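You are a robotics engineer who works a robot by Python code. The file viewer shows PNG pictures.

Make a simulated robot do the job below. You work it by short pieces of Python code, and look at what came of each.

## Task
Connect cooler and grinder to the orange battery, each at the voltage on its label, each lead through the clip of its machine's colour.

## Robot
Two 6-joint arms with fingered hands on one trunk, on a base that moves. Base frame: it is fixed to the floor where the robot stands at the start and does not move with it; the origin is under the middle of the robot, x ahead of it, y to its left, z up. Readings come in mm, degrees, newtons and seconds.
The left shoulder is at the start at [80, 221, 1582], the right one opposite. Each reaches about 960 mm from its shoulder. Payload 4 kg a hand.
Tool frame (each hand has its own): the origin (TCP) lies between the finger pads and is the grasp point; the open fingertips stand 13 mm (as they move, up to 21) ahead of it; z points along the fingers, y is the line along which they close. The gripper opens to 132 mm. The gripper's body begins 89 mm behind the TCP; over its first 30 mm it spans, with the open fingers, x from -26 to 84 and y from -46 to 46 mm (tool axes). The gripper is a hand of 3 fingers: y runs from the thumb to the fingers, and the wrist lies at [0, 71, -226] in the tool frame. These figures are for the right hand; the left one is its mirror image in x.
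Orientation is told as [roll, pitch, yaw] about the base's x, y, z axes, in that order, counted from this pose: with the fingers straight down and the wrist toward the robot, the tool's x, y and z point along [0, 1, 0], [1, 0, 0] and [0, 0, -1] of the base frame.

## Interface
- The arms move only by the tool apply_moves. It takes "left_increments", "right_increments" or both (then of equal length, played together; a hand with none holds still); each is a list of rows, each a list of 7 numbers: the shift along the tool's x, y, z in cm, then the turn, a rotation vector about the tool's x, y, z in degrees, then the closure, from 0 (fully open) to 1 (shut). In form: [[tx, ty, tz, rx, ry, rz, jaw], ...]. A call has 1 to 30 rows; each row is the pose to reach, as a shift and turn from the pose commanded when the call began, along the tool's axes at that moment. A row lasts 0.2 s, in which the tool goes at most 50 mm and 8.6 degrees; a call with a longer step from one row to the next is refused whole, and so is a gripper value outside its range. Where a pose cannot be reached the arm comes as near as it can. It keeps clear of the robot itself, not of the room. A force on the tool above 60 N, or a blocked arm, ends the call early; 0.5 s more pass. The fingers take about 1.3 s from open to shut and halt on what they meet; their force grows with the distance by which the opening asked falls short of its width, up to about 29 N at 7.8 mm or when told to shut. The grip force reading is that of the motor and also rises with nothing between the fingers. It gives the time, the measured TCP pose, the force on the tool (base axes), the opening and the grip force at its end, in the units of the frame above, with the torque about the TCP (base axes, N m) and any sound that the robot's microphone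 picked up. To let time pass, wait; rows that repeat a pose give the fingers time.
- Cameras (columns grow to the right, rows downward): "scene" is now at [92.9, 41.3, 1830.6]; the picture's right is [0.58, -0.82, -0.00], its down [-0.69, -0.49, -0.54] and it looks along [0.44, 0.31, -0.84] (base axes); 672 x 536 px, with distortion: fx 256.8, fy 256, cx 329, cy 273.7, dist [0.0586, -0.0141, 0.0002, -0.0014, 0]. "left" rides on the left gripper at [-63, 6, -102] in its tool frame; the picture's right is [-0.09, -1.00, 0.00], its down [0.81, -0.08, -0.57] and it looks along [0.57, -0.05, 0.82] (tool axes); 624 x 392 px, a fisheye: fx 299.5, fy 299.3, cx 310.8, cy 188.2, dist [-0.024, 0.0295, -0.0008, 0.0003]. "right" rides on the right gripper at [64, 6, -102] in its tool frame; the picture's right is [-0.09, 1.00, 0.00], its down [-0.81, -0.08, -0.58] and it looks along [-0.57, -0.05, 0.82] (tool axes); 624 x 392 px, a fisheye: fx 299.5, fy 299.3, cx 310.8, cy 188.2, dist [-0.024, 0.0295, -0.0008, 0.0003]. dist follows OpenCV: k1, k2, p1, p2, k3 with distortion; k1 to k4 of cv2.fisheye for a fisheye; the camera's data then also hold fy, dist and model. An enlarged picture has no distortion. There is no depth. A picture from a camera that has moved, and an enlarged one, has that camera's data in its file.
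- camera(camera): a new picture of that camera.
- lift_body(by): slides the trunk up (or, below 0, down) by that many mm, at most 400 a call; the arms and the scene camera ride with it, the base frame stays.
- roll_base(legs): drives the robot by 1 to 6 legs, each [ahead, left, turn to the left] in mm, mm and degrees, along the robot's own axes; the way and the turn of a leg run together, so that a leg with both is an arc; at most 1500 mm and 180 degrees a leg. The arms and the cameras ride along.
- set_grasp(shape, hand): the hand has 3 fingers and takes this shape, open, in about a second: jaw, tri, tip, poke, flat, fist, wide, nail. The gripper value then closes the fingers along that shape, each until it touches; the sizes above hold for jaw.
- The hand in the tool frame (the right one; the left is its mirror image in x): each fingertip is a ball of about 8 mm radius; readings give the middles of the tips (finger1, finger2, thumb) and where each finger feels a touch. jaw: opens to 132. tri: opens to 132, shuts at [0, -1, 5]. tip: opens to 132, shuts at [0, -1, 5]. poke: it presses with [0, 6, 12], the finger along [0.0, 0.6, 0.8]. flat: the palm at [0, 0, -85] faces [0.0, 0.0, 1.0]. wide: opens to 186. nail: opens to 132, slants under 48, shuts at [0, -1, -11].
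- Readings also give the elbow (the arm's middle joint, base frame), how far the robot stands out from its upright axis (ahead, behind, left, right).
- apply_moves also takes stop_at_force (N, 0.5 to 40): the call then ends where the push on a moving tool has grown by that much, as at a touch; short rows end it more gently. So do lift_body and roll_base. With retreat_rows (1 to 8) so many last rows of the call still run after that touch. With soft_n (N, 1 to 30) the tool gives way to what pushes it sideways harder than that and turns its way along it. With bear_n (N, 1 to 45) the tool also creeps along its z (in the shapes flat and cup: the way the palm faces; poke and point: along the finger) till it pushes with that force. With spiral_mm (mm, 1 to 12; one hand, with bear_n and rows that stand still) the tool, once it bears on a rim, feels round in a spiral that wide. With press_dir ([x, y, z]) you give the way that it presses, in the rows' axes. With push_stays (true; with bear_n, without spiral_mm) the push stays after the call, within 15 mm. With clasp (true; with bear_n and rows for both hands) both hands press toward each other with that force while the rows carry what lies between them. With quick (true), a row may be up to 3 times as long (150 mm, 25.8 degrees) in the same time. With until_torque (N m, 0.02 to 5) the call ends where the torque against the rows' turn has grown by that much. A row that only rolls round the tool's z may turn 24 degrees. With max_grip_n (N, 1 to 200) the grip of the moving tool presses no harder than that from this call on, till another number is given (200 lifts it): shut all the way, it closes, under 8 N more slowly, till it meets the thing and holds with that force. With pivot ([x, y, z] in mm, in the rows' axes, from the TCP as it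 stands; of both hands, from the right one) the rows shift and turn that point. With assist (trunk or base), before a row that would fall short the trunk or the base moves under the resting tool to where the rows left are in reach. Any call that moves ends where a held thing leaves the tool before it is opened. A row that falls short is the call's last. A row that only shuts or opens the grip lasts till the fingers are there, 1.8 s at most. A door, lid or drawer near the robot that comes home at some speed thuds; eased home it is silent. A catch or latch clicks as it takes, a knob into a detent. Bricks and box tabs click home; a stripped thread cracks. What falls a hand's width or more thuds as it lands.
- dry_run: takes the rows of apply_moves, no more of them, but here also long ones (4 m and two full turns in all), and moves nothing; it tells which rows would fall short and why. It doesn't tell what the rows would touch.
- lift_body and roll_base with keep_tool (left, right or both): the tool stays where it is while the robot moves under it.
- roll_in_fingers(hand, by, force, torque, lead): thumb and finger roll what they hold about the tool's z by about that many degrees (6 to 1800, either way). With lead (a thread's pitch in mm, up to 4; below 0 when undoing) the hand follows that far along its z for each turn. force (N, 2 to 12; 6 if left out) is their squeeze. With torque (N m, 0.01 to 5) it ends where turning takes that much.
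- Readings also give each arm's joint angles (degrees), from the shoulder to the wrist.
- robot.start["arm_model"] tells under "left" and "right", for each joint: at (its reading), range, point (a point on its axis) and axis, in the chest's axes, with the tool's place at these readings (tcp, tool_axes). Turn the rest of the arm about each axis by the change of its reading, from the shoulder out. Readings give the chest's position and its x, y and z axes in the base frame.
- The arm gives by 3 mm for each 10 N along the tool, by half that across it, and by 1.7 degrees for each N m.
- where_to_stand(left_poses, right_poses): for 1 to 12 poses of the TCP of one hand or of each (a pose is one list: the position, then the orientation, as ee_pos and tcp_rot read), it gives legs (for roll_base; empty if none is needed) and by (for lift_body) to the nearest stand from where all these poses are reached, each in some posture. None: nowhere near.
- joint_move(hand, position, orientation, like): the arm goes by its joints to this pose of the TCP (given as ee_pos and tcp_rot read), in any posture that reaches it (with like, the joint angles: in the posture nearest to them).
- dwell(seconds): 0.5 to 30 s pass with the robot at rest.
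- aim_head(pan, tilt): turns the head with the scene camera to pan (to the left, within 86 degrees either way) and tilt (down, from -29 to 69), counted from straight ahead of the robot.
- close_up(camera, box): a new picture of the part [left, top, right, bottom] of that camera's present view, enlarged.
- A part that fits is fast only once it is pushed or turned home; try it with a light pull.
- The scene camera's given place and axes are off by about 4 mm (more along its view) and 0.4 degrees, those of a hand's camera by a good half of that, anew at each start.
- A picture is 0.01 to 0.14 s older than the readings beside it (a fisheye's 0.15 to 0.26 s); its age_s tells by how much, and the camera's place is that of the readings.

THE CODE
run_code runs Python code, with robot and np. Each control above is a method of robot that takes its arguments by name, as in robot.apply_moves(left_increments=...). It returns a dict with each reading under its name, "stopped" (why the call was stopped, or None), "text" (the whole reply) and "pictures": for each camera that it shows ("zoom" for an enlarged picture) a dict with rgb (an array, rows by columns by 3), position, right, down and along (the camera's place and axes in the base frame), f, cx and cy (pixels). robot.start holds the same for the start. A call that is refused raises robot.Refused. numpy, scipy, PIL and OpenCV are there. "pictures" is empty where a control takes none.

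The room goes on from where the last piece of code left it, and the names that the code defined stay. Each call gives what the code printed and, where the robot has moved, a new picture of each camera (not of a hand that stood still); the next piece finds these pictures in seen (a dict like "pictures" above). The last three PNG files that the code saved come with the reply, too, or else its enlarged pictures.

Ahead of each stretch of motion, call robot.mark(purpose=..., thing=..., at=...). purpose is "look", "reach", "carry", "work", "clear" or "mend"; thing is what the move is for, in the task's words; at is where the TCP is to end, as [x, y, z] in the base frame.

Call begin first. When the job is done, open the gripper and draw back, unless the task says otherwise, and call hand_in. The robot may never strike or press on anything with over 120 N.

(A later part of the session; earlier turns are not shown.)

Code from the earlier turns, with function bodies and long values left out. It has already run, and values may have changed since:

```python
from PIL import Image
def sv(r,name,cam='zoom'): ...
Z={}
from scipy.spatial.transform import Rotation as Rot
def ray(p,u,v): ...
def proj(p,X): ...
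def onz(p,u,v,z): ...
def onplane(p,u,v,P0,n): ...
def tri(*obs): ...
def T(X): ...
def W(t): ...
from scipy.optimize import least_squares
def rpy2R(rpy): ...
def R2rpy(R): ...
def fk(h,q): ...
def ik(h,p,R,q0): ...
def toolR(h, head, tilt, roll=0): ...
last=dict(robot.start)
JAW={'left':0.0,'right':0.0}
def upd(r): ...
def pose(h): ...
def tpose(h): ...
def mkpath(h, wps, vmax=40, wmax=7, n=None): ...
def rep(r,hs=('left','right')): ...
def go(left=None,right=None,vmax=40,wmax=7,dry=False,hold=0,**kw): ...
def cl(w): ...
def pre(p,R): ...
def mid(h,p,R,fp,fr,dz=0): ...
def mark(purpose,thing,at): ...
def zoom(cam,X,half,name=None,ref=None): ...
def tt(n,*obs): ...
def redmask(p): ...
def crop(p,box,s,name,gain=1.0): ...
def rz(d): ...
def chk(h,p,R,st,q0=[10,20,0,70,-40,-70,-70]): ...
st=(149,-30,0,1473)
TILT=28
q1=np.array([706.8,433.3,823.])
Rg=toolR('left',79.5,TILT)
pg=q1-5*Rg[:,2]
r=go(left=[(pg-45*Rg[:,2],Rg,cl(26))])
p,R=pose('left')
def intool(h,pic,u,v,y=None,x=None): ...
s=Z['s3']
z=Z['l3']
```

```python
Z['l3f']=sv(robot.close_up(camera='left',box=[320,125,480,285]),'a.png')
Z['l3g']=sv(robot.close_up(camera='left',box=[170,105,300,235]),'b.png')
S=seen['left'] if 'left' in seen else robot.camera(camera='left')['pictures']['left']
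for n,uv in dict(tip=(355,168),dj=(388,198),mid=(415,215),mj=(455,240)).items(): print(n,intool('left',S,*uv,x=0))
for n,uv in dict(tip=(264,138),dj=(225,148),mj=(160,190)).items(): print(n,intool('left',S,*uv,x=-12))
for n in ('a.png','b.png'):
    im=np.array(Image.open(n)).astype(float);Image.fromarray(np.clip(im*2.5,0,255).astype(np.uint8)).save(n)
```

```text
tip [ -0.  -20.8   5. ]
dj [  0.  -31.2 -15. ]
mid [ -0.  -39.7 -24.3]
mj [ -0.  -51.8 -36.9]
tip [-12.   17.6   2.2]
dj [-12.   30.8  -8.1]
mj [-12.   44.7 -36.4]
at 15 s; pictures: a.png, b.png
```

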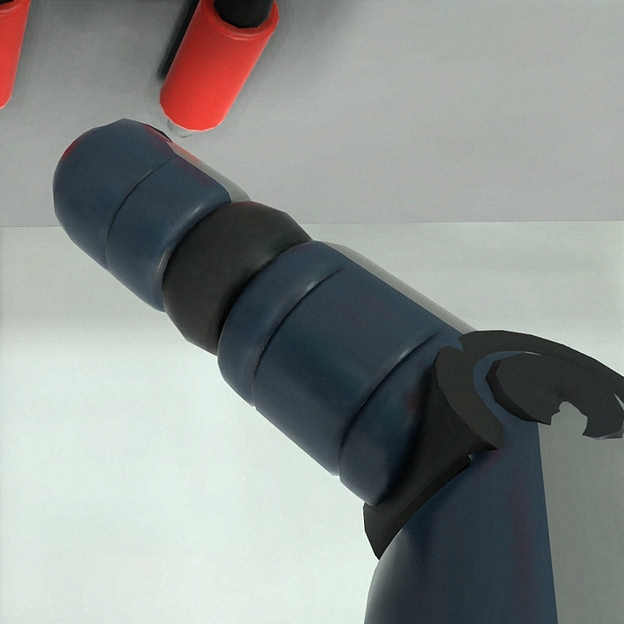

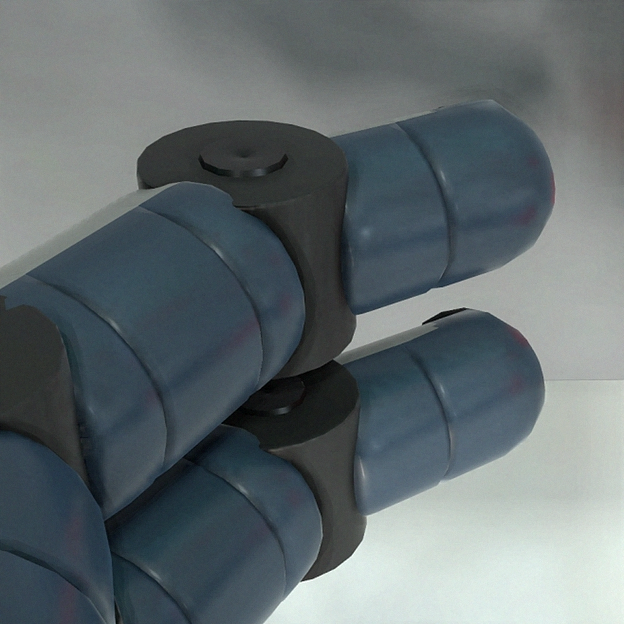

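```python
OBS=[] # (cam, shot, pic, u, v, point)
def ob(cam,shot,key,**pts):
    for n,(u,v) in pts.items(): OBS.append((cam,shot,Z[key],u,v,n))
ob('left','L0','f',q1rel=(207,268),q2rel=(366,229))
ob('left','L0','h',cBR=(301,308),cTR=(196,348))
ob('left','L1','l1',q1rel=(265,323),q2rel=(363,198),q1pin=(411,426),q2pin=(514,317))
ob('left','L1','l1s',cS=(366,348.5),cBR=(245,271),cBL=(513,360),cTR=(163,387),cTL=(457,473))
ob('left','L2','l2p',q1rel=(108,344),q2rel=(263,187),q1pin=(354,478),q2pin=(520,346))
ob('left','L2','l2s',cS=(355.5,285.5),cBR=(215,204),cBL=(531,282),cTR=(103,361))
ob('left','L3','l3',q1rel=(323,243))
ob('scene','S0','g',cS=(318,208),cBR=(371,218),cTR=(365,174))
ob('scene','S0','b',b9=(243,296),b12=(308,298),b19=(373,300),b24=(439,302))
ob('scene','S0','c',gS=(346,248))
ob('scene','S0','d',p1rel=(254,287),p2rel=(373,367),p1pin=(322,198),p2pin=(442,273))
ob('scene','S0','e',kNL=(281,340),kNR=(384,341),kFR=(383,185))
ob('scene','S1','k',kNL=(222,292),kNR=(345,370),kFR=(439,208))
ob('scene','S1','s1b',b9=(152,169),b12=(272,238),b19=(396.5,309),b24=(525.5,382.5))
ob('scene','S2','s2l',cS=(389.5,48.5),cBR=(446,57),cBL=(340,63),cTR=(435,13),cTL=(323,19),q1rel=(88,243))
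ob('scene','S2','s2b',b9=(138.5,268.5),b12=(268.5,268.5),b19=(399.5,268.5),b24=(529.5,268.5))
ob('scene','S2','s2c',kNL=(258,337),kNR=(378,336),kFR=(374,156))
ob('scene','S2','s2g',gS=(322.5,181.5),gBL=(191,175),gBR=(424,233),gTL=(244,89),gTR=(488,148),p1pin=(378,353),p1rel=(327,436))
ob('right','R1','r1',gS=(351.5,482.5),gBL=(469,425),gBR=(225,471),gTL=(506,553),gTR=(246,598),p1pin=(215,333),p1rel=(259,209),p2pin=(95,319),p2rel=(128,191))
ob('right','R1','r1b',b24=(311,535.5),b19=(413,496.5),b12=(533.5,451),kNL=(157,348),kNR=(108,378),kFR=(123,446))
ob('right','R2','r2g',gS=(314.5,336.5),gBL=(481,252),gBR=(128,306),gTL=(546,467),gTR=(164,517))
ob('right','R2','r2p',p1pin=(379,443),p1rel=(497,222),p2pin=(111,422),p2rel=(198,193))
ob('right','R2','r2c',kNL=(386,114),kNR=(163,223),kFR=(206,487))
ob('right','R2','r2b',b24=(374.5,305.5))
FIX=[] # (cam, pic, u, v, world point, sigma mm)
p,R=pose('left')
FIX+= [('left',Z['l3f'],119,188,p+R@np.array(last['left_fingertips'][2]),1.0),('left',Z['l3g'],470,186,p+R@np.array(last['left_fingertips'][0]),1.0),('left',Z['l3g'],468,385,p+R@np.array(last['left_fingertips'][1]),1.0)]
CAL={c:np.zeros(6) for c in('scene','left','right')}
def cray(pic,u,v,c):
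    o,d=ray(pic,u,v);B=np.array([pic['right'],pic['down'],pic['along']]).T
    return o+B@c[:3],B@Rot.from_rotvec(np.radians(c[3:])).as_matrix()@B.T@d
def bundle(ZP={}):
    cams=['scene','left','right'];shots=sorted({o[1] for o in OBS});pn=sorted({o[5] for o in OBS})
    X0=[tri(*[(o[2],o[3],o[4]) for o in OBS if o[5]==n])[0] for n in pn]
    pre=[(cams.index(c),shots.index(s),pn.index(n),*ray(pic,u,v),np.array([pic['right'],pic['down'],pic['along']]).T) for c,s,pic,u,v,n in OBS]
    def res(x):
        C=x[:18].reshape(3,6);S=x[18:18+6*len(shots)].reshape(-1,6);X=x[18+6*len(shots):].reshape(-1,3)
        out=[C[0]/[4,4,6,.4,.4,.4],C[1]/[2.2,2.2,3,.25,.25,.25],C[2]/[2.2,2.2,3,.25,.25,.25],(S/[.6,.6,.6,.1,.1,.1]).ravel()]
        for ci,si,pi,o,d,B in pre:
            c=C[ci]+S[si];o2=o+B@c[:3];d2=d+np.cross(B@np.radians(c[3:]),d);w=X[pi]-o2
            out.append(np.cross(w,d2)/(0.25+0.0005*np.linalg.norm(w)))
        for cam,pic,u,v,P,sg in FIX:
            o,d=cray(pic,u,v,C[cams.index(cam)]);out.append(np.cross(P-o,d)/sg)
        for grp in [('q1rel','q2rel','p1rel','p2rel'),('q1pin','q2pin','p1pin','p2pin'),('b9','b12','b19','b24'),('kNL','kNR')]:
            zz=np.array([X[pn.index(n)][2] for n in grp]);out.append((zz-zz.mean())/0.5)
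        for n,(z_,sg) in ZP.items(): out.append([(X[pn.index(n)][2]-z_)/sg])
        return np.concatenate(out)
    s=least_squares(res,np.r_[np.zeros(18+6*len(shots)),np.ravel(X0)])
    x=s.x
    for i,c in enumerate(cams): CAL[c]=x[6*i:6*i+6];print(c,np.round(CAL[c],2).tolist())
    print('cost',s.cost,len(s.fun));print({sh:np.round(v,2).tolist() for sh,v in zip(shots,x[18:18+6*len(shots)].reshape(-1,6))})
    return {n:T(X) for n,X in zip(pn,x[18+6*len(shots):].reshape(-1,3))}
PT=bundle()
for n,v in PT.items(): print(n,v)
```

```text
scene [0.33, -0.32, 5.62, -0.12, 0.23, 0.11]
left [-1.42, -0.21, -3.02, -0.04, 0.1, -0.06]
right [-0.33, -0.23, -3.26, 0.13, 0.08, -0.02]
cost 16.78525521568756 371
{'L0': [-0.12, 0.24, 0.03, -0.02, -0.01, -0.02], 'L1': [0.59, 0.3, -0.54, -0.01, 0.04, -0.01], 'L2': [-0.61, -0.14, 0.58, 0.0, -0.02, 0.02], 'L3': [0.24, -0.32, -0.11, 0.02, 0.02, 0.0], 'R1': [-0.01, -0.29, -0.27, 0.07, 0.02, -0.02], 'R2': [-0.01, 0.27, 0.14, -0.05, -0.01, 0.01], 'S0': [-0.06, -0.0, -0.16, 0.0, -0.01, 0.01], 'S1': [0.06, -0.02, -0.01, 0.0, 0.03, -0.02], 'S2': [0.01, 0.01, 0.23, -0.02, -0.0, 0.01]}
b12 [809.8 -69.2 869.8]
b19 [ 809.5 -125.   869.9]
b24 [ 809.3 -180.9  869.9]
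b9 [810.3 -13.5 869.9]
cBL [831.1 239.1 856.5]
cBR [836.6 159.8 856.2]
cS [833.5 199.5 872.2]
cTL [832.8 239.2 910.9]
cTR [837.  159.5 911.3]
gBL [ 781.6 -420.8  855.1]
gBR [ 757.1 -496.7  855.1]
gS [ 769.6 -459.   870.4]
gTL [ 781.9 -421.3  910. ]
gTR [ 757.8 -497.   910.1]
kFR [ 669.7 -314.9  846.1]
kNL [ 636.2 -289.3  820.5]
kNR [ 636.  -317.1  820.4]
p1pin [ 725.3 -484.4  828. ]
p1rel [ 692.5 -457.5  828.1]
p2pin [ 699.8 -515.5  828. ]
p2rel [ 667.  -488.2  828.1]
q1pin [704.9 449.2 828. ]
q1rel [697.8 407.5 828.1]
q2pin [667.3 455.8 828.1]
q2rel [660.5 414.1 828.1]
at 15 s; pictures: none, as the robot has not moved
```

```python
def fix(pic,cam):
    c=CAL[cam];q=dict(pic);B=np.array([pic['right'],pic['down'],pic['along']]).T
    q['position']=np.array(pic['position'])+B@c[:3];B2=B@Rot.from_rotvec(np.radians(c[3:])).as_matrix()
    q['right'],q['down'],q['along']=B2.T;q['raw']=pic;q['cam']=cam;return q
def zoom(cam,X,half,name=None,gain=None):
    p=fix(robot.camera(camera=cam)['pictures'][cam],cam)
    u,v=proj(p,W(X));H_,W_=p['rgb'].shape[:2]
    hx=half;hy=half*(0.8 if cam=='scene' else 1)
    u=min(max(u,hx),W_-hx);v=min(max(v,hy),H_-hy)
    z=fix(robot.close_up(camera=cam,box=[int(round(u-hx)),int(round(v-hy)),int(round(u+hx)),int(round(v+hy))])['pictures']['zoom'],cam)
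    g=gain or {'left':2.2,'right':1.4,'scene':1.3}[cam]
    z['show']=np.clip(z['rgb']*g,0,255).astype(np.uint8)
    if name: Image.fromarray(z['show']).save(name)
    return z
for key,d_ in (('l2p',dict(rear=(170,373),front=(315,455),rel=(108,344),tip=(367,484))),('l3',dict(rear=(310,306),front=(294,415),rel=(323,243)))):
    for n,uv in d_.items(): print(key,n,T(onz(fix(Z[key],'left'),*uv,828)))
for h,p_,hd,tl in [('left',[701,422,833],80,10),('left',[701,422,833],80,14),('left',[698,415,865],80,10),('left',[665,380,833],85,15),('left',[790,-69,875],0,10),('left',[662,-100,850],-80,10)]:
    print(h,p_,hd,*chk(h,p_,toolR(h,hd,tl),st))
```

```text
l2p rear [698.2 417.6 828. ]
l2p front [702.9 442.7 828. ]
l2p rel [697.4 407.9 828. ]
l2p tip [704.6 452.3 828. ]
l3 rear [700.7 419.6 828. ]
l3 front [705.  443.7 828. ]
l3 rel [698.2 408.3 828. ]
left [701, 422, 833] 80 [  18.7   35.4    0.    37.6  -26.2 -105.1  -24.6] 0.0 10 [ 460.1  269.9 1190.6] [ 759.8  371.1 1055.1]
left [701, 422, 833] 80 [  17.3   33.6    0.    40.2  -28.5 -105.2  -21.9] 0.0 10 [ 453.3  261.5 1182.8] [ 757.1  355.9 1051.8]
left [698, 415, 865] 80 [  18.1   31.1    0.    50.7  -27.2 -113.2  -28.2] 0.0 2 [ 440.   260.6 1172.6] [ 756.8  364.1 1087.1]
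left [665, 380, 833] 85 [  14.    23.8    0.    56.3  -25.8 -114.2  -17. ] 0.0 1 [ 405.6  235.5 1146.2] [ 726.3  315.6 1050.8]
left [790, -69, 875] 0 [-32.3  52.7   0.   12.1 -38.1 -83.3 -43.1] 1.8 10 [ 496.3   18.6 1277.1] [ 744.7 -138.1 1097.9]
left [662, -100, 850] -80 [ -36.5    9.9    0.    79.9  -26.4  -57.3 -121.9] 0.0 50 [ 306.9  129.9 1110.7] [ 581.6  -73.7 1072.1]
at 15 s; pictures: none, as the robot has not moved
```

```python
def dvec(hd): return np.array([np.cos(np.radians(hd)),np.sin(np.radians(hd)),0])
Rg=toolR('left',80.3,10,-5)
midp=np.array([703.8,443.3,832.])-22.3*dvec(80.3)
pg=midp-4*Rg[:,2]
print(pg)
mark('reach',"cooler's lead, battery plug",pg)
r=go(left=[(pg+[0,0,16],Rg,None)],wmax=5)
z=Z['l4']=zoom('left',midp,60,'a.png')
def tips(h):
    p,R=tpose(h);return [p+R@np.array(t) for t in last[h+'_fingertips']]
print(tips('left'))
```

```text
[699.6 420.7 835.9]
t 17.0 stopped None {}
left T [700.2 421.7 850.6] F [0.7 0.5 0. ] M [0.03, -0.02, 0.01] w 26.4 gf 0.0 q [20.2, 28.1, 0.0, 54.6, -25.1, -109.0, -27.9]
   left joints allow a turn about the tool's z of [140.0, -200.0]
[array([719.2, 407. , 844.9]), array([723.3, 430.3, 849.6]), array([678.9, 426. , 844.6])]
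at 17 s; pictures: scene, left, a.png
```

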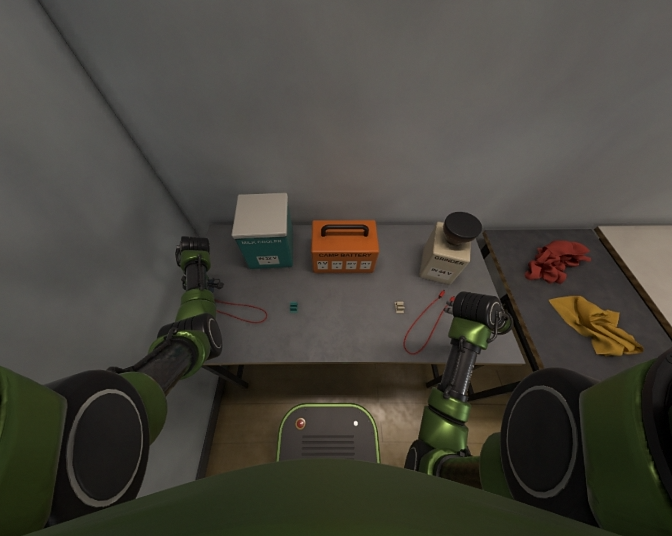

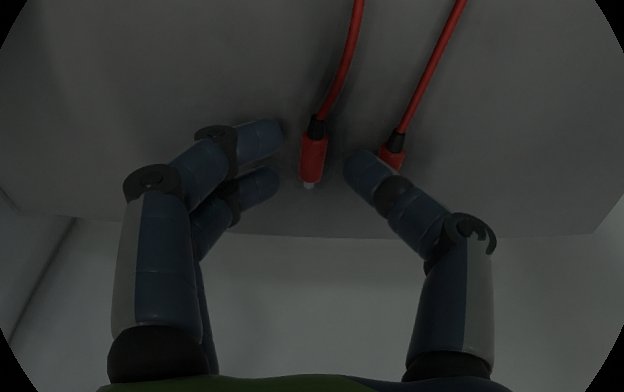

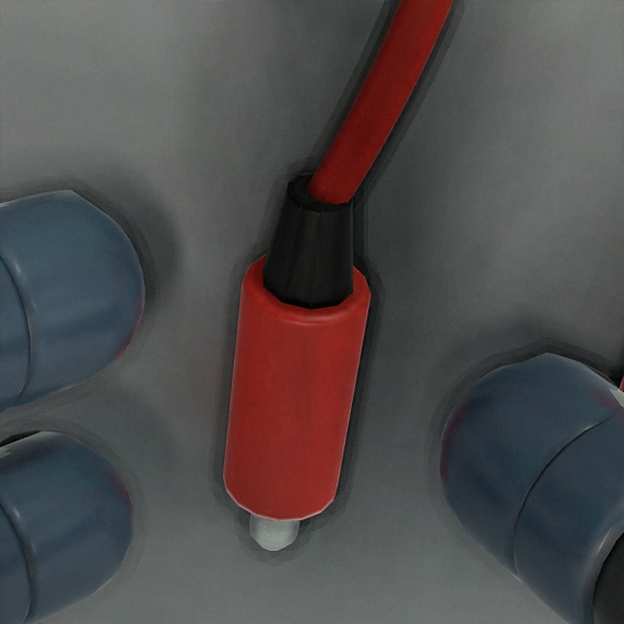

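```python
z=Z['l4']
for n,uv in dict(rear=(308,283),front=(279,483),rel=(320,192),pin=(274,529)).items(): print(n,T(onz(z,*uv,828)))
tt('rel',(z,320,192),(fix(Z['l3'],'left'),316,243),(fix(Z['l2p'],'left'),108,344))
for X in tips('left'): print(proj(z,W(X)), z['f']/((W(X)-z['position'])@z['along']))
```

```text
rear [700.4 419.1 828. ]
front [705.1 444.7 828. ]
rel [698.7 409.4 828. ]
pin [706.1 451.5 828. ]
rel [698.8 408.9 827.3] [0.8, 0.3, 0.8]
[ 52.8 277.9] 12.166611065028407
[ 45.1 521.2] 10.94426799626234
[538.  456.7] 11.36586569034836
at 17 s; pictures: none, as the robot has not moved
```

```python
def step(h,d,n=3,jaw=None,hold=0,rot=None,quiet=False,**kw):
    p,R=tpose(h);j0=JAW[h];j=j0 if jaw is None else jaw
    dt=R.T@np.array(d,float)/10;rv=np.zeros(3) if rot is None else R.T@np.array(rot,float)
    rows=[[*map(float,dt*(i+1)/n),*map(float,rv*(i+1)/n),float(j)] for i in range(n)]
    rows+=[rows[-1]]*hold
    r=upd(robot.apply_moves(**{h+'_increments':rows},**kw));JAW[h]=j
    if not quiet: rep(r,[h])
    return r
r=step('left',[0.9,0.5,-17.5],n=6,stop_at_force=2.5)
print(tips('left'))
z=Z['l5']=zoom('left',midp,60,'a.png')
```

```text
t 18.9 stopped stopped in row 6 (left hand): the force on the tool changed by as much as was asked; the commanded pose now lies on the row's line, as far along as the tool got {}
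left T [699.8 421.7 836.1] F [0.  0.6 1.2] M [-0.02, 0.0, 0.04] w 25.1 gf 0.0 q [20.1, 29.0, 0.0, 50.8, -24.7, -106.5, -26.6]
   left_touch [None, None, [-5.6, -23.7, 14.7]]
   left joints allow a turn about the tool's z of [140.0, -200.0]
   stopped in row 6 (left hand) the force on the tool changed by as much as was asked; the commanded pose now lies on the row's line, as far along as the tool got
[array([718.8, 407. , 830.4]), array([722.9, 430.3, 835. ]), array([678.6, 426. , 830.1])]
at 19 s; pictures: scene, left, a.png
```

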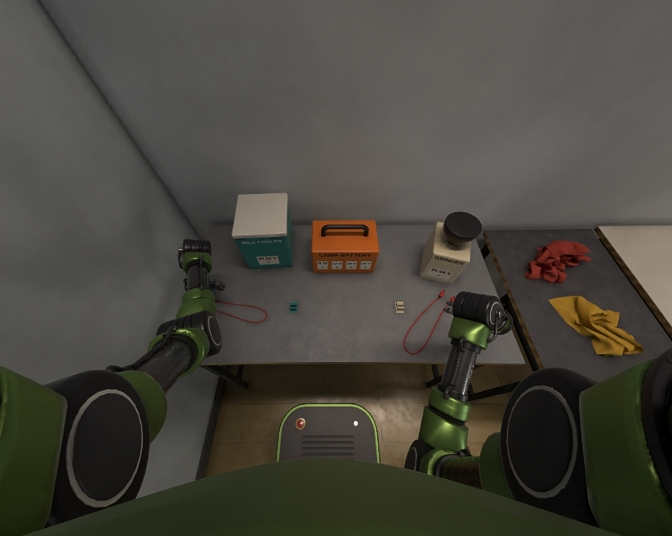

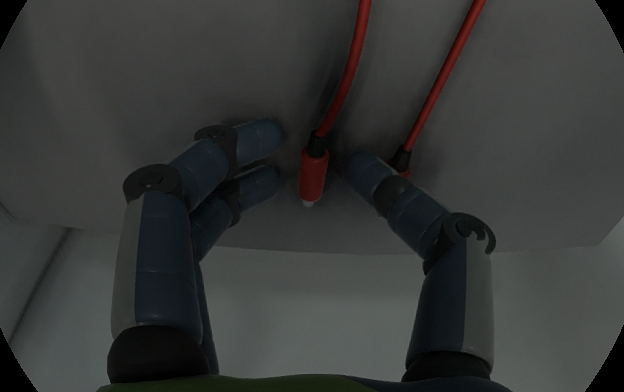

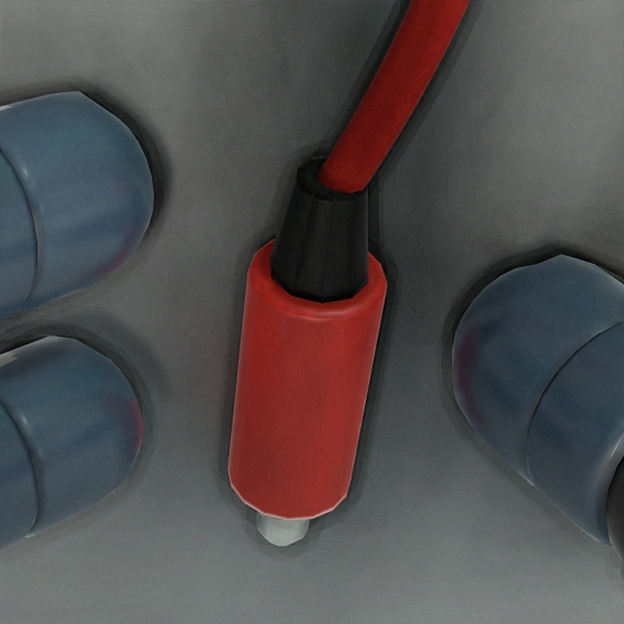

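```python
r=step('left',[0,0,0],n=1,jaw=1.0,hold=2,max_grip_n=15)
print(r['left_fingertips'],tips('left'))
z=Z['l6']=zoom('left',midp,60,'a.png')
```

```text
t 20.2 stopped None {}
left T [700.  421.8 835.9] F [-0.1 -0.4  2. ] M [-0.03, -0.01, 0.02] w 0.9 gf 4.9 q [20.1, 28.9, 0.0, 50.9, -24.7, -106.4, -26.6]
   left_mean force [0.17, 0.01, 1.03]
   left_touch [[-11.4, 5.0, 7.8], [11.2, 6.1, 10.5], [0.5, -3.3, 8.1]]
   right_mean force [0.24, 0.32, -0.15]
   left joints allow a turn about the tool's z of [140.0, -200.0]
[[-11.8, 10.5, 6.2], [12.3, 11.1, 6.0], [0.0, -8.9, 4.2]] [array([709.3, 409.6, 828.6]), array([713.4, 432.9, 833.2]), array([691.8, 424. , 831. ])]
at 20 s; pictures: scene, left, a.png
```

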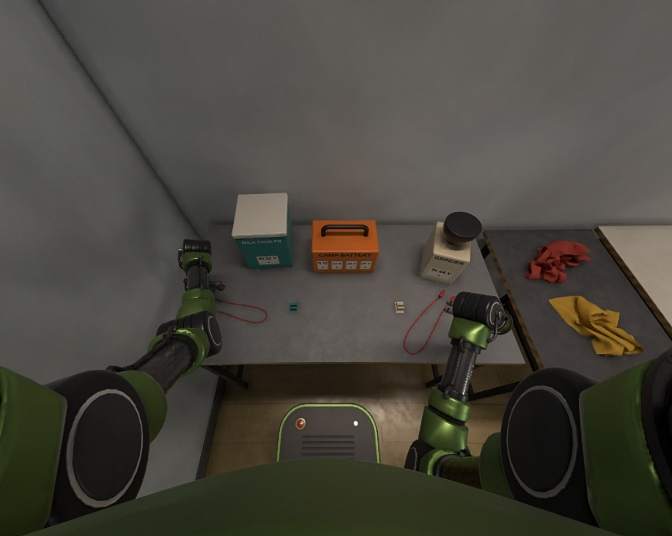

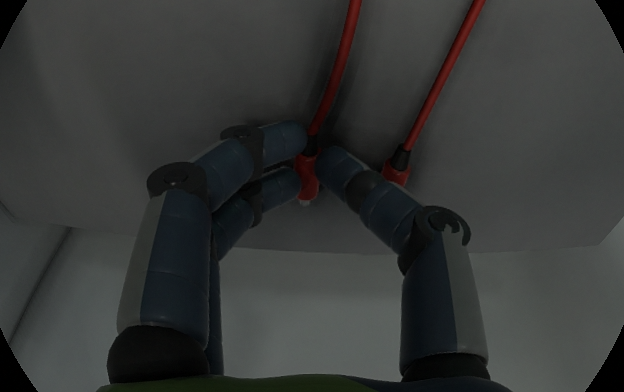

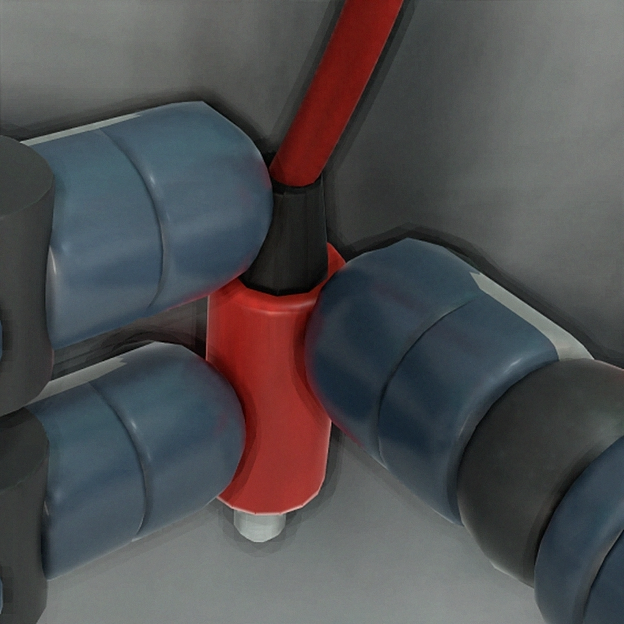

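```python
mark('carry',"cooler's lead into the teal clip",[662,-100,850])
p,R=tpose('left')
r=go(left=[(p+[-2,-5,14],None,None),(p+[-6,-22,35],toolR('left',72,12,-3),None)],vmax=10,wmax=3)
print(r['left_fingertips'])
z=Z['l7']=zoom('left',np.mean(tips('left'),0),60,'a.png')
```

```text
t 22.2 stopped None {}
left T [694.2 399.2 871. ] F [0.4 0.4 0.1] M [0.0, 0.0, -0.03] w 0.3 gf 14.8 q [16.7, 23.6, 0.0, 64.7, -30.6, -112.4, -35.6]
   left joints allow a turn about the tool's z of [130.0, -10.0]
[[-12.0, 4.0, 4.4], [11.9, 4.2, 3.8], [0.1, -0.5, 1.9]]
at 22 s; pictures: scene, left, a.png
```

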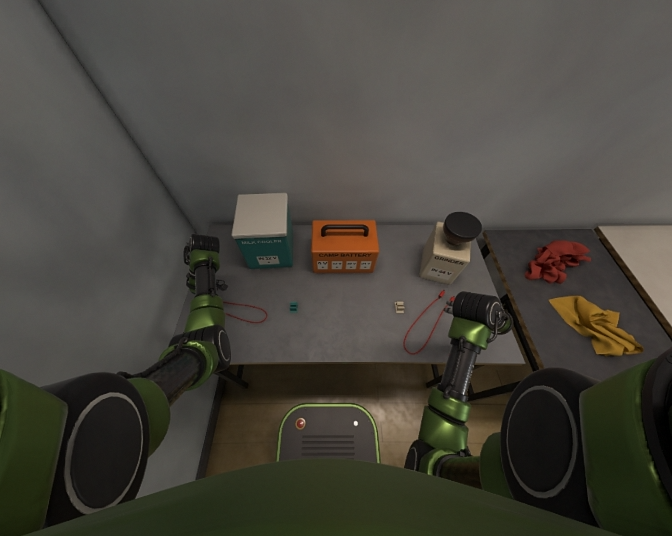

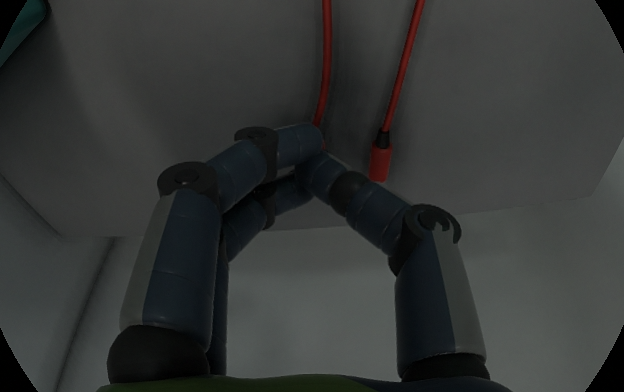

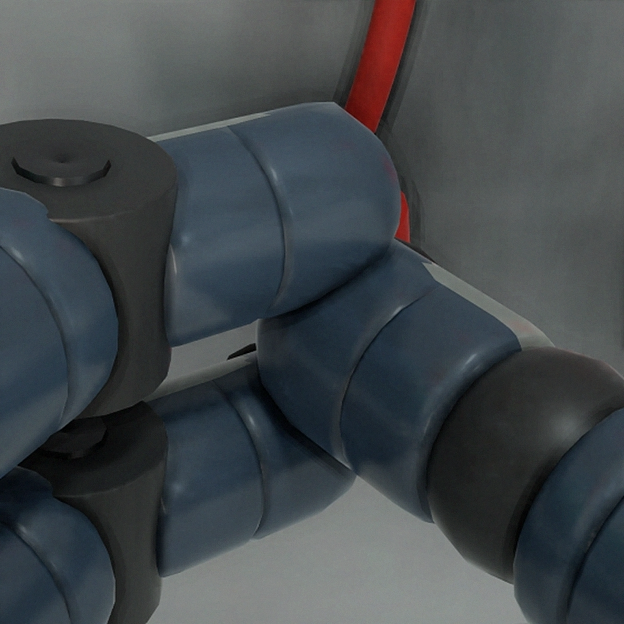

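```python
mark('mend',"cooler's lead, battery plug",[700,421,836])
r=upd(robot.set_grasp(shape='nail',hand='left'));JAW['left']=0
print(r['left_fingertips'],r['left_width'])
z=Z['l8']=zoom('left',[690,425,828],70,'a.png')
```

```text
[[-11.8, 71.1, 5.5], [11.3, 68.3, 7.3], [-0.3, -70.1, 5.5]] 130.2
at 23 s; pictures: scene, left, a.png
```

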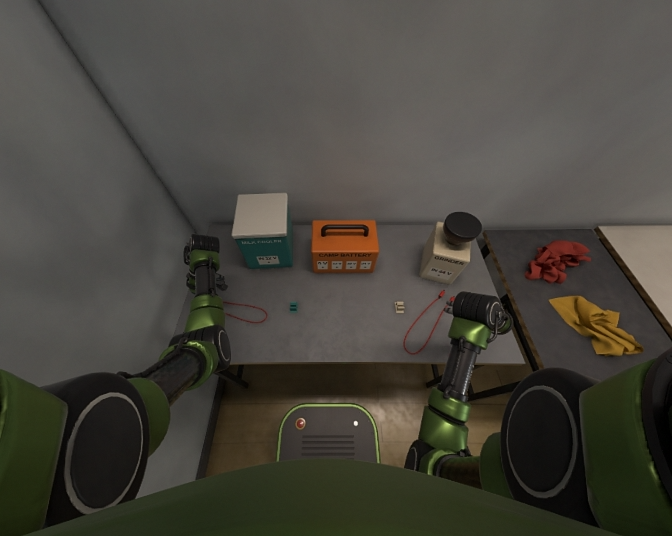

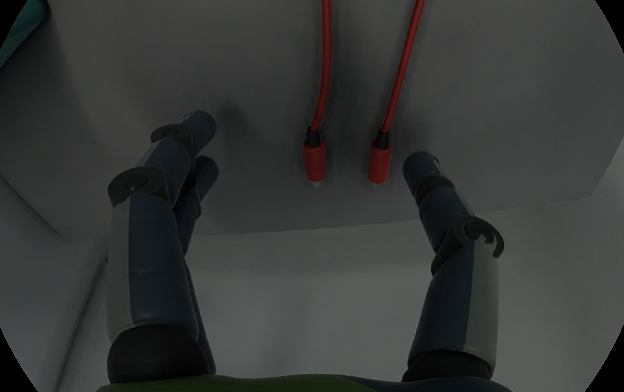

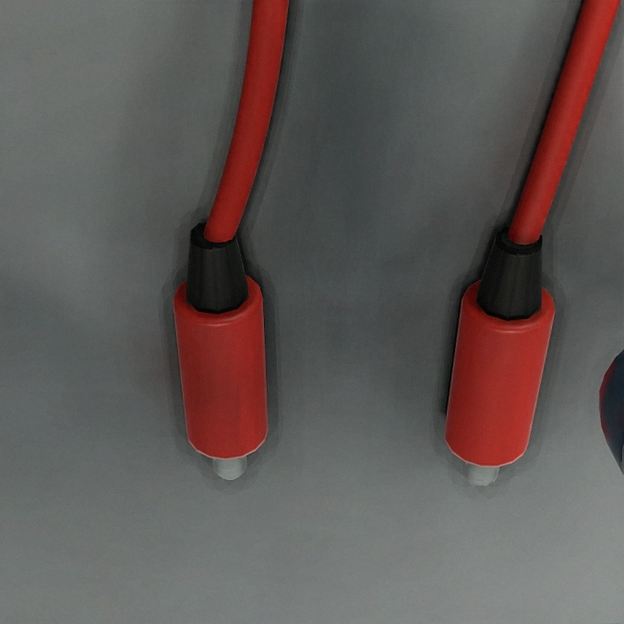

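```python
z=Z['l8']
def plug(z,rear,front,zz=827.7):
    a=T(onz(z,*rear,zz));b=T(onz(z,*front,zz));hd=np.degrees(np.arctan2(*(b-a)[[1,0]]));print('rear',a,'front',b,'head',round(hd,1),'len',np.linalg.norm(b-a).round(1));return a,b,hd
ra,fr,hd=plug(z,(218,298),(228,435));plug(z,(508,306),(486,441))
Rg=toolR('left',hd,8,0)
midp=fr-22*dvec(hd)
r=go(left=[(np.r_[midp[:2],852],Rg,cl(24))],vmax=8,wmax=3,hold=2)
print(r['left_fingertips'],tips('left'))
z=Z['l9']=zoom('left',np.mean(tips('left'),0),85,'a.png')
```

```text
rear [700.5 418.4 827.7] front [704.5 444.2 827.7] head 81.1 len 26.1
rear [662.2 426.1 827.7] front [666.6 451.2 827.7] head 80.0 len 25.4
t 25.3 stopped None {}
left T [702.1 423.9 853.9] F [-0.1 -0.4  0.1] M [0.03, 0.01, -0.02] w 25.1 gf 0.0 q [20.1, 33.5, 0.0, 45.4, -25.6, -110.5, -28.5]
   left_mean force [0.11, 0.36, 0.01]
   right_mean force [-0.04, 0.07, 0.07]
   left joints allow a turn about the tool's z of [140.0, -200.0]
[[-12.1, 19.8, -12.0], [11.6, 19.9, -12.1], [-0.4, -19.7, -13.5]] [array([719.4, 407.3, 864.1]), array([723.3, 430.4, 867.5]), array([682.3, 424.9, 867.2])]
at 25 s; pictures: scene, left, a.png
```

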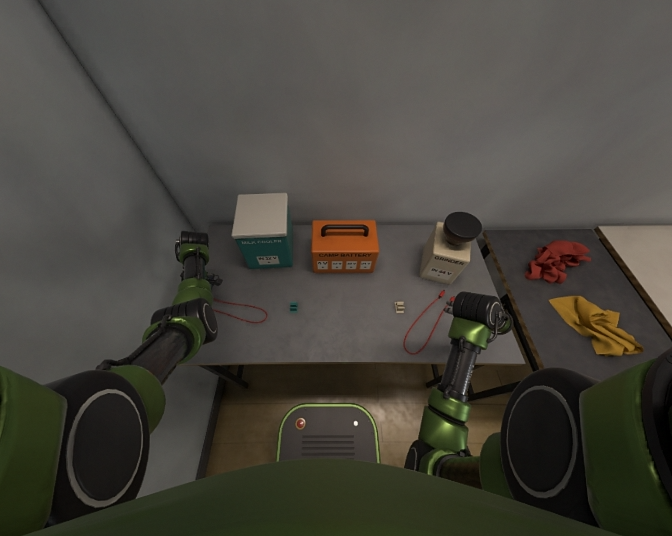

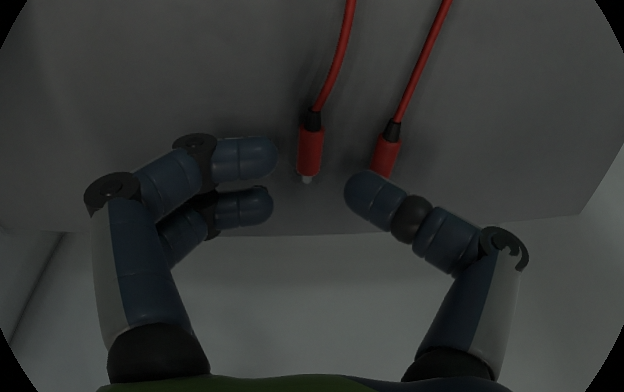

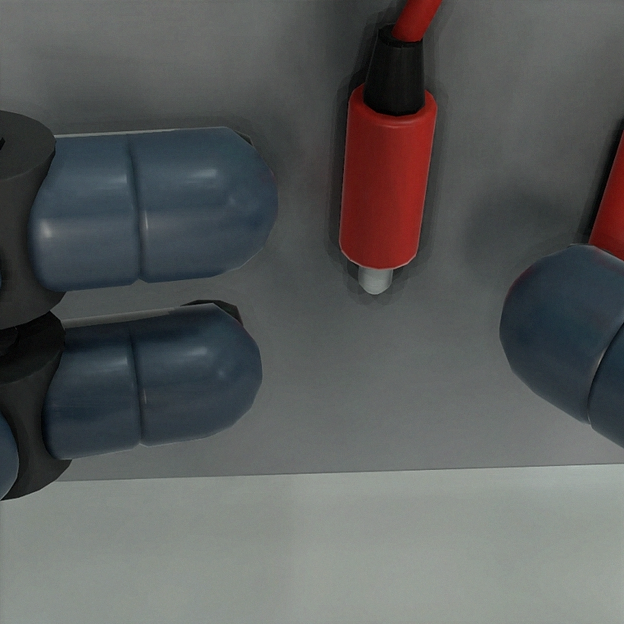

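```python
tp=tips('left')
za=zoom('left',tp[1]+[-3,0,-4],26,'a.png',gain=3)
zb=zoom('left',tp[0]+[-3,0,-4],26,'b.png',gain=3)
zc=zoom('left',tp[2]+[0,0,-4],32,'c.png',gain=3)
p,R=pose('left')
for z,t in zip((zb,za,zc),last['left_fingertips']):
    t=np.array(t);s=-np.sign(t[1])
    print([proj(z,p+R@(t+np.array(o))).round().tolist() for o in ([0,0,0],[0,s*8,0],[0,0,10],[0,s*8,10],[-5,s*8,10],[5,s*8,10])])
```

```text
[[240.0, 368.0], [414.0, 382.0], [270.0, 268.0], [432.0, 282.0], [436.0, 190.0], [428.0, 369.0]]
[[248.0, 366.0], [402.0, 377.0], [274.0, 251.0], [419.0, 262.0], [422.0, 189.0], [416.0, 333.0]]
[[316.0, 368.0], [156.0, 355.0], [291.0, 255.0], [141.0, 243.0], [155.0, 162.0], [128.0, 320.0]]
at 25 s; pictures: a.png, b.png, c.png
```

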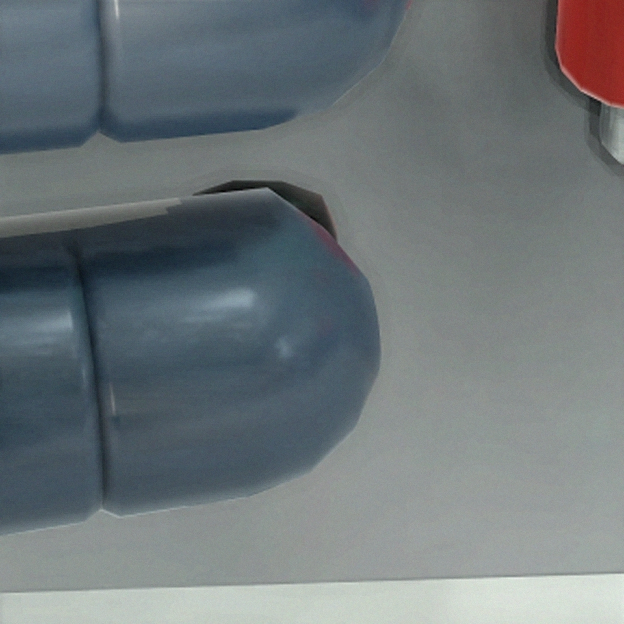

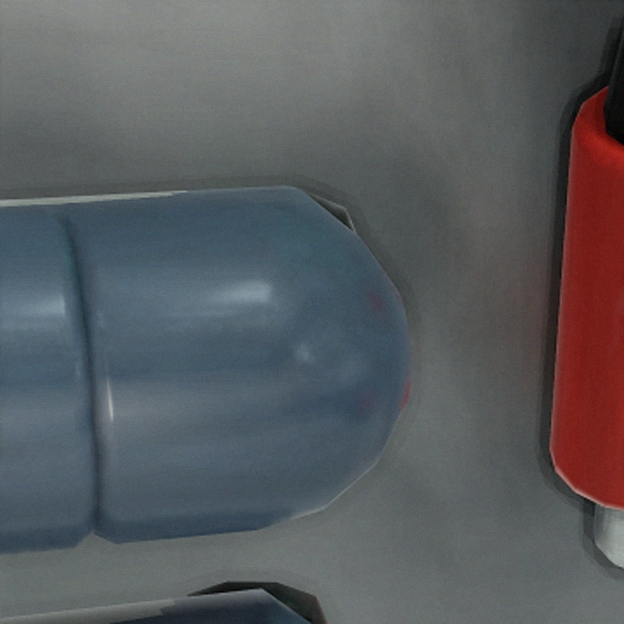

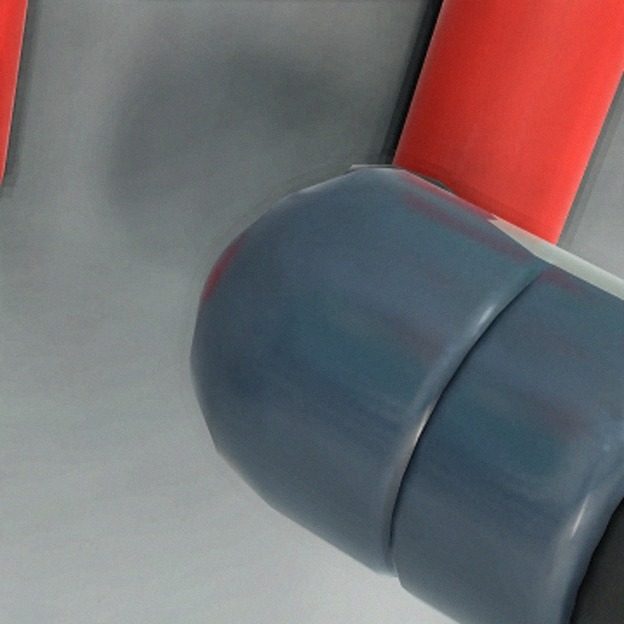

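```python
r=upd(robot.set_grasp(shape='jaw',hand='left'));JAW['left']=0
Rg=toolR('left',81,9,0)
r=go(left=[(np.r_[midp[:2],851],Rg,cl(24))],vmax=8,wmax=3,hold=5)
print(r['left_fingertips'],tips('left'))
z=Z['l10']=zoom('left',np.mean(tips('left'),0),85,'a.png')
```

```text
t 28.2 stopped None {}
left T [700.3 422.1 851.2] F [-0.1 -0.  -0.3] M [-0.0, 0.01, 0.03] w 25.6 gf 9.6 q [19.7, 33.4, 0.0, 44.9, -25.8, -110.2, -26.8]
   left_mean force [0.02, -0.1, 0.03]
   right_mean force [0.19, -0.1, -0.09]
   left joints allow a turn about the tool's z of [140.0, -200.0]
[[-12.0, 19.0, 4.2], [12.3, 19.2, 3.5], [-0.4, -16.5, 3.5]] [array([717.4, 408.2, 845.1]), array([721.2, 431.8, 849.6]), array([684. , 424.7, 847.7])]
at 28 s; pictures: scene, left, a.png
```

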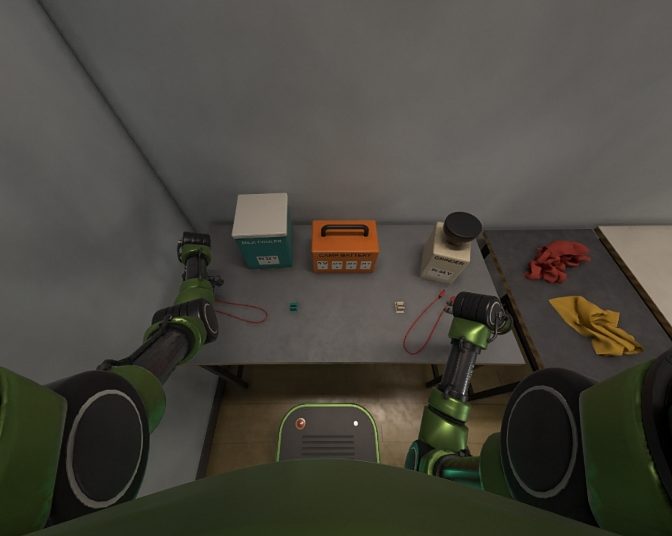

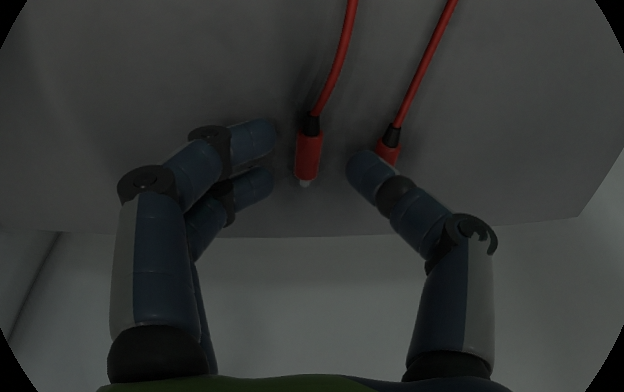

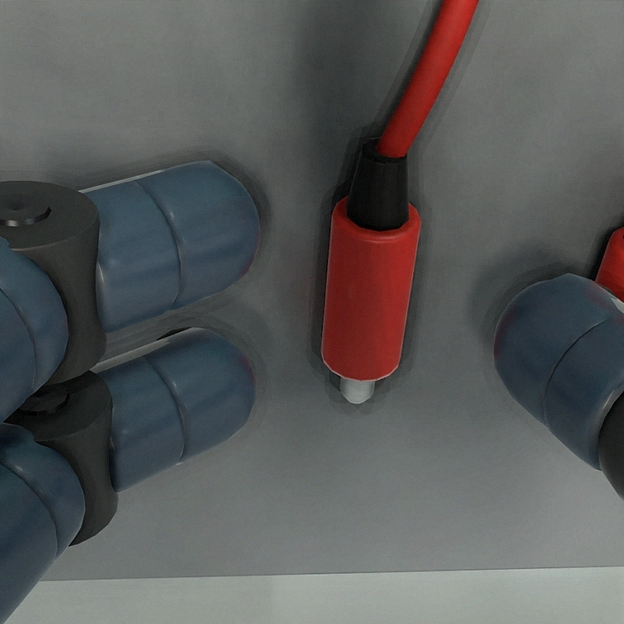

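```python
ra,fr,hd=plug(Z['l10'],(375,212),(361,356),826)
r=upd(robot.set_grasp(shape='nail',hand='left'));JAW['left']=0
Rg=toolR('left',81,7,-3)
ra,fr,hd=plug(Z['l8'],(218,298),(228,435),826)
midp=np.array([704.8,445.2,830.])-22*dvec(81)+1.2*dvec(-9)
pg=midp+12.5*Rg[:,2]
print(pg)
r=go(left=[(pg+[0,0,28],Rg,cl(22))],vmax=4,wmax=2,hold=3)
print(r['left_fingertips'],tips('left'))
r=go(left=[(pg+[0,0,6],Rg,None)],vmax=8,wmax=2)
print(r['left_fingertips'],tips('left'))
z=Z['l11']=zoom('left',np.mean(tips('left'),0),75,'a.png')
```

```text
rear [701.  419.6 826. ] front [704.7 445.9 826. ] head 81.9 len 26.5
rear [700.8 419.7 826. ] front [704.9 445.8 826. ] head 81.1 len 26.4
[703.4 424.7 817.6]
t 31.1 stopped None {}
left T [704.2 424.2 843.6] F [-0.8 -0.1  0.9] M [-0.01, 0.03, 0.0] w 25.3 gf 10.1 q [21.0, 32.4, 0.0, 46.4, -23.5, -107.8, -28.4]
   left_mean force [-0.16, 0.1, 0.06]
   right_mean force [0.12, -0.06, 0.18]
   left joints allow a turn about the tool's z of [140.0, -200.0]
[[-12.5, 20.3, -11.9], [12.4, 20.2, -11.5], [0.3, -19.1, -13.1]] [array([721.5, 407.5, 855. ]), array([725.1, 432. , 857.7]), array([684.4, 426. , 855.5])]
t 32.5 stopped None {}
left T [703.1 423.8 823.2] F [-0.4  0.5  0.6] M [0.01, 0.03, -0.03] w 21.0 gf 0.1 q [21.1, 34.5, 0.0, 39.2, -23.0, -103.2, -26.5]
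   left joints allow a turn about the tool's z of [140.0, -200.0]
[[-11.9, 18.7, -11.7], [12.0, 18.7, -10.7], [0.1, -19.2, -12.2]] [array([718.9, 407.9, 834.4]), array([722.5, 431.4, 836.3]), array([683.2, 425.5, 834.2])]
at 33 s; pictures: scene, left, a.png
```

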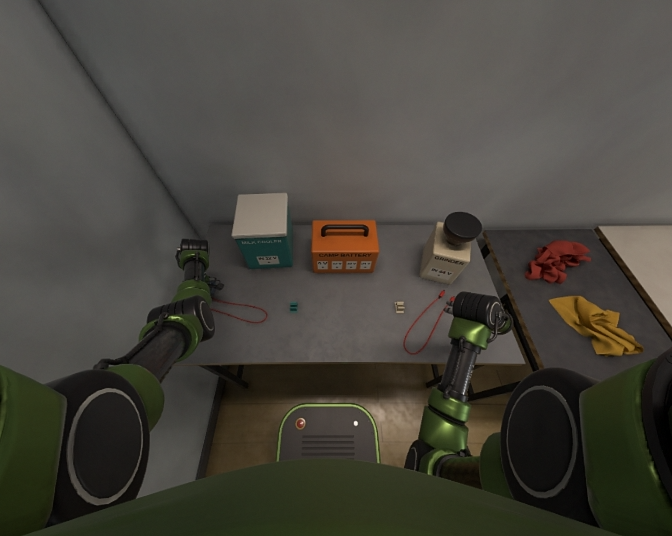

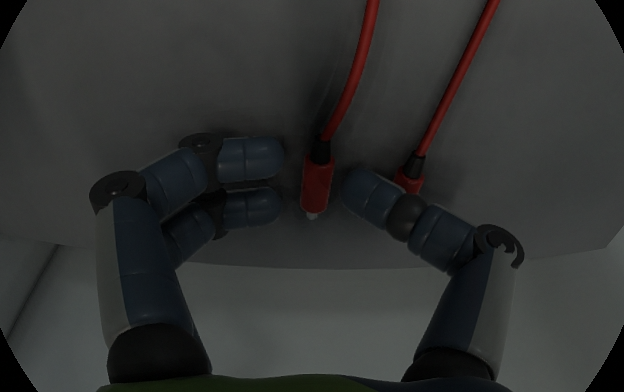

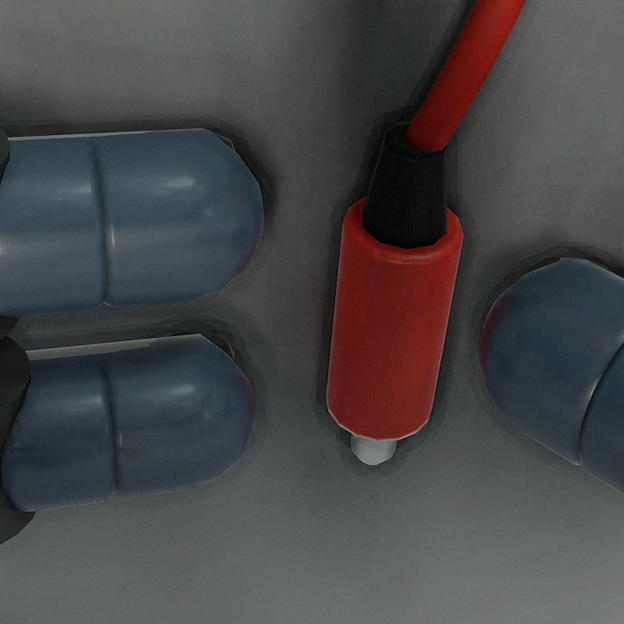

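```python
r=step('left',[0,0,0],n=1,hold=5,bear_n=4)
print(r['left_fingertips'],tips('left'))
r=step('left',[0,0,0],n=1,jaw=1.0,hold=5,max_grip_n=5,bear_n=4)
print(r['left_fingertips'],tips('left'))
z=Z['l12']=zoom('left',np.mean(tips('left'),0),65,'a.png')
```

```text
t 33.9 stopped None {}
left T [703.1 425.2 819.3] F [-0.6 -1.1  3.4] M [-0.04, 0.04, 0.04] w 22.2 gf 0.0 q [21.2, 35.6, 0.0, 36.2, -22.9, -101.6, -25.9]
   left_mean force [-0.05, -0.17, 1.08]
   left_touch [None, None, [-4.5, -18.1, -2.2]]
   right_mean force [-0.43, 0.04, 0.25]
   left joints allow a turn about the tool's z of [140.0, -210.0]
[[-11.9, 18.7, -11.7], [12.0, 18.7, -10.7], [0.1, -19.2, -12.2]] [array([718.9, 409.3, 830.5]), array([722.5, 432.9, 832.4]), array([683.3, 426.9, 830.3])]
t 36.9 stopped None {}
left T [704.5 425.8 819.5] F [-1.  -0.6  3.9] M [-0.01, -0.03, -0.03] w 6.9 gf 4.7 q [21.1, 35.9, 0.0, 35.4, -22.8, -101.1, -25.6]
   left_mean force [-0.84, -0.75, 3.75]
   left_touch [[-10.7, 3.7, -10.1], [10.7, 4.8, -8.7], [-0.5, -5.3, -7.8]]
   right_mean force [0.11, -0.09, -0.25]
   left joints allow a turn about the tool's z of [140.0, -210.0]
[[-11.5, 11.4, -11.4], [10.9, 10.6, -11.4], [0.1, -12.5, -13.0]] [array([713.1, 411.5, 830. ]), array([715.7, 433.6, 832.7]), array([691.2, 426.5, 831.7])]
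at 37 s; pictures: scene, left, a.png
```

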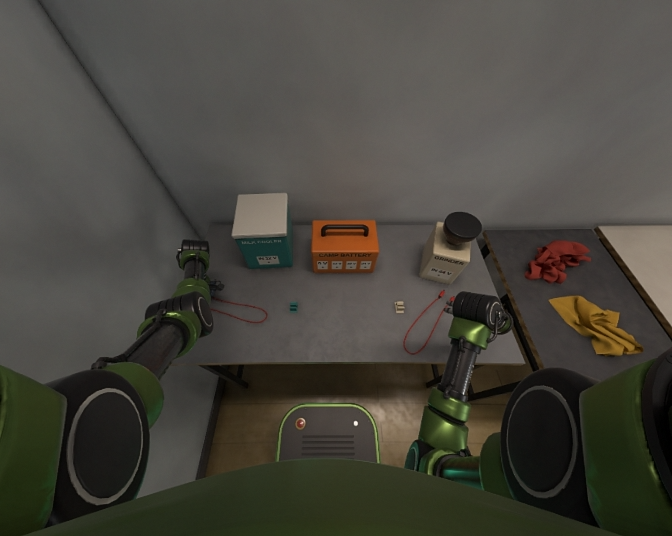

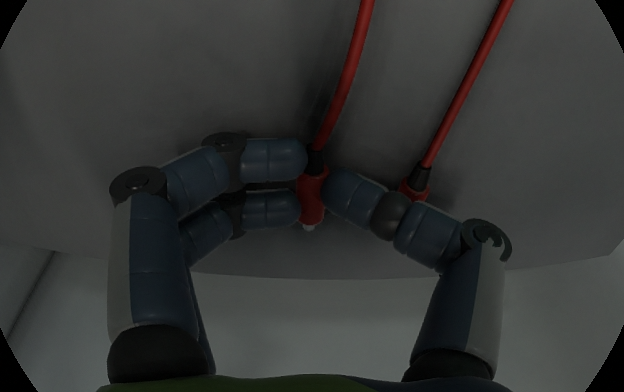

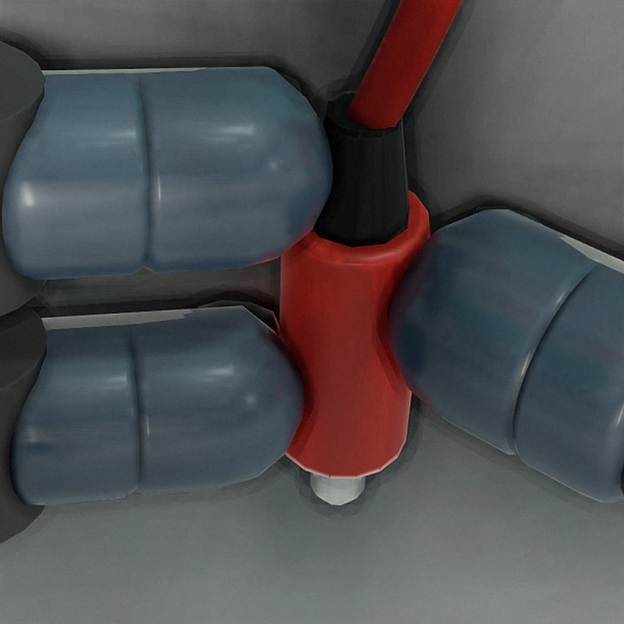

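```python
mark('carry',"cooler's lead into the teal clip",[662,-100,850])
r=step('left',[0,0,24],n=4)
print(r['left_fingertips'],tips('left'))
z=Z['l13']=zoom('left',np.mean(tips('left'),0),65,'a.png')
```

```text
t 38.2 stopped None {}
left T [704.6 424.6 840.9] F [-1.4 -0.4 -0.1] M [-0.02, 0.0, 0.02] w 6.6 gf 5.4 q [21.1, 32.9, 0.0, 44.9, -23.4, -107.0, -28.1]
   left_touch [[-10.6, 4.2, -9.2], [11.0, 5.3, -8.8], [-0.1, -5.9, -8.4]]
   left joints allow a turn about the tool's z of [140.0, -200.0]
[[-11.5, 11.4, -11.4], [10.9, 10.6, -11.4], [0.2, -11.4, -12.0]] [array([713.3, 410.2, 851.4]), array([715.8, 432.3, 854.1]), array([692.5, 425.2, 852.2])]
at 38 s; pictures: scene, left, a.png
```

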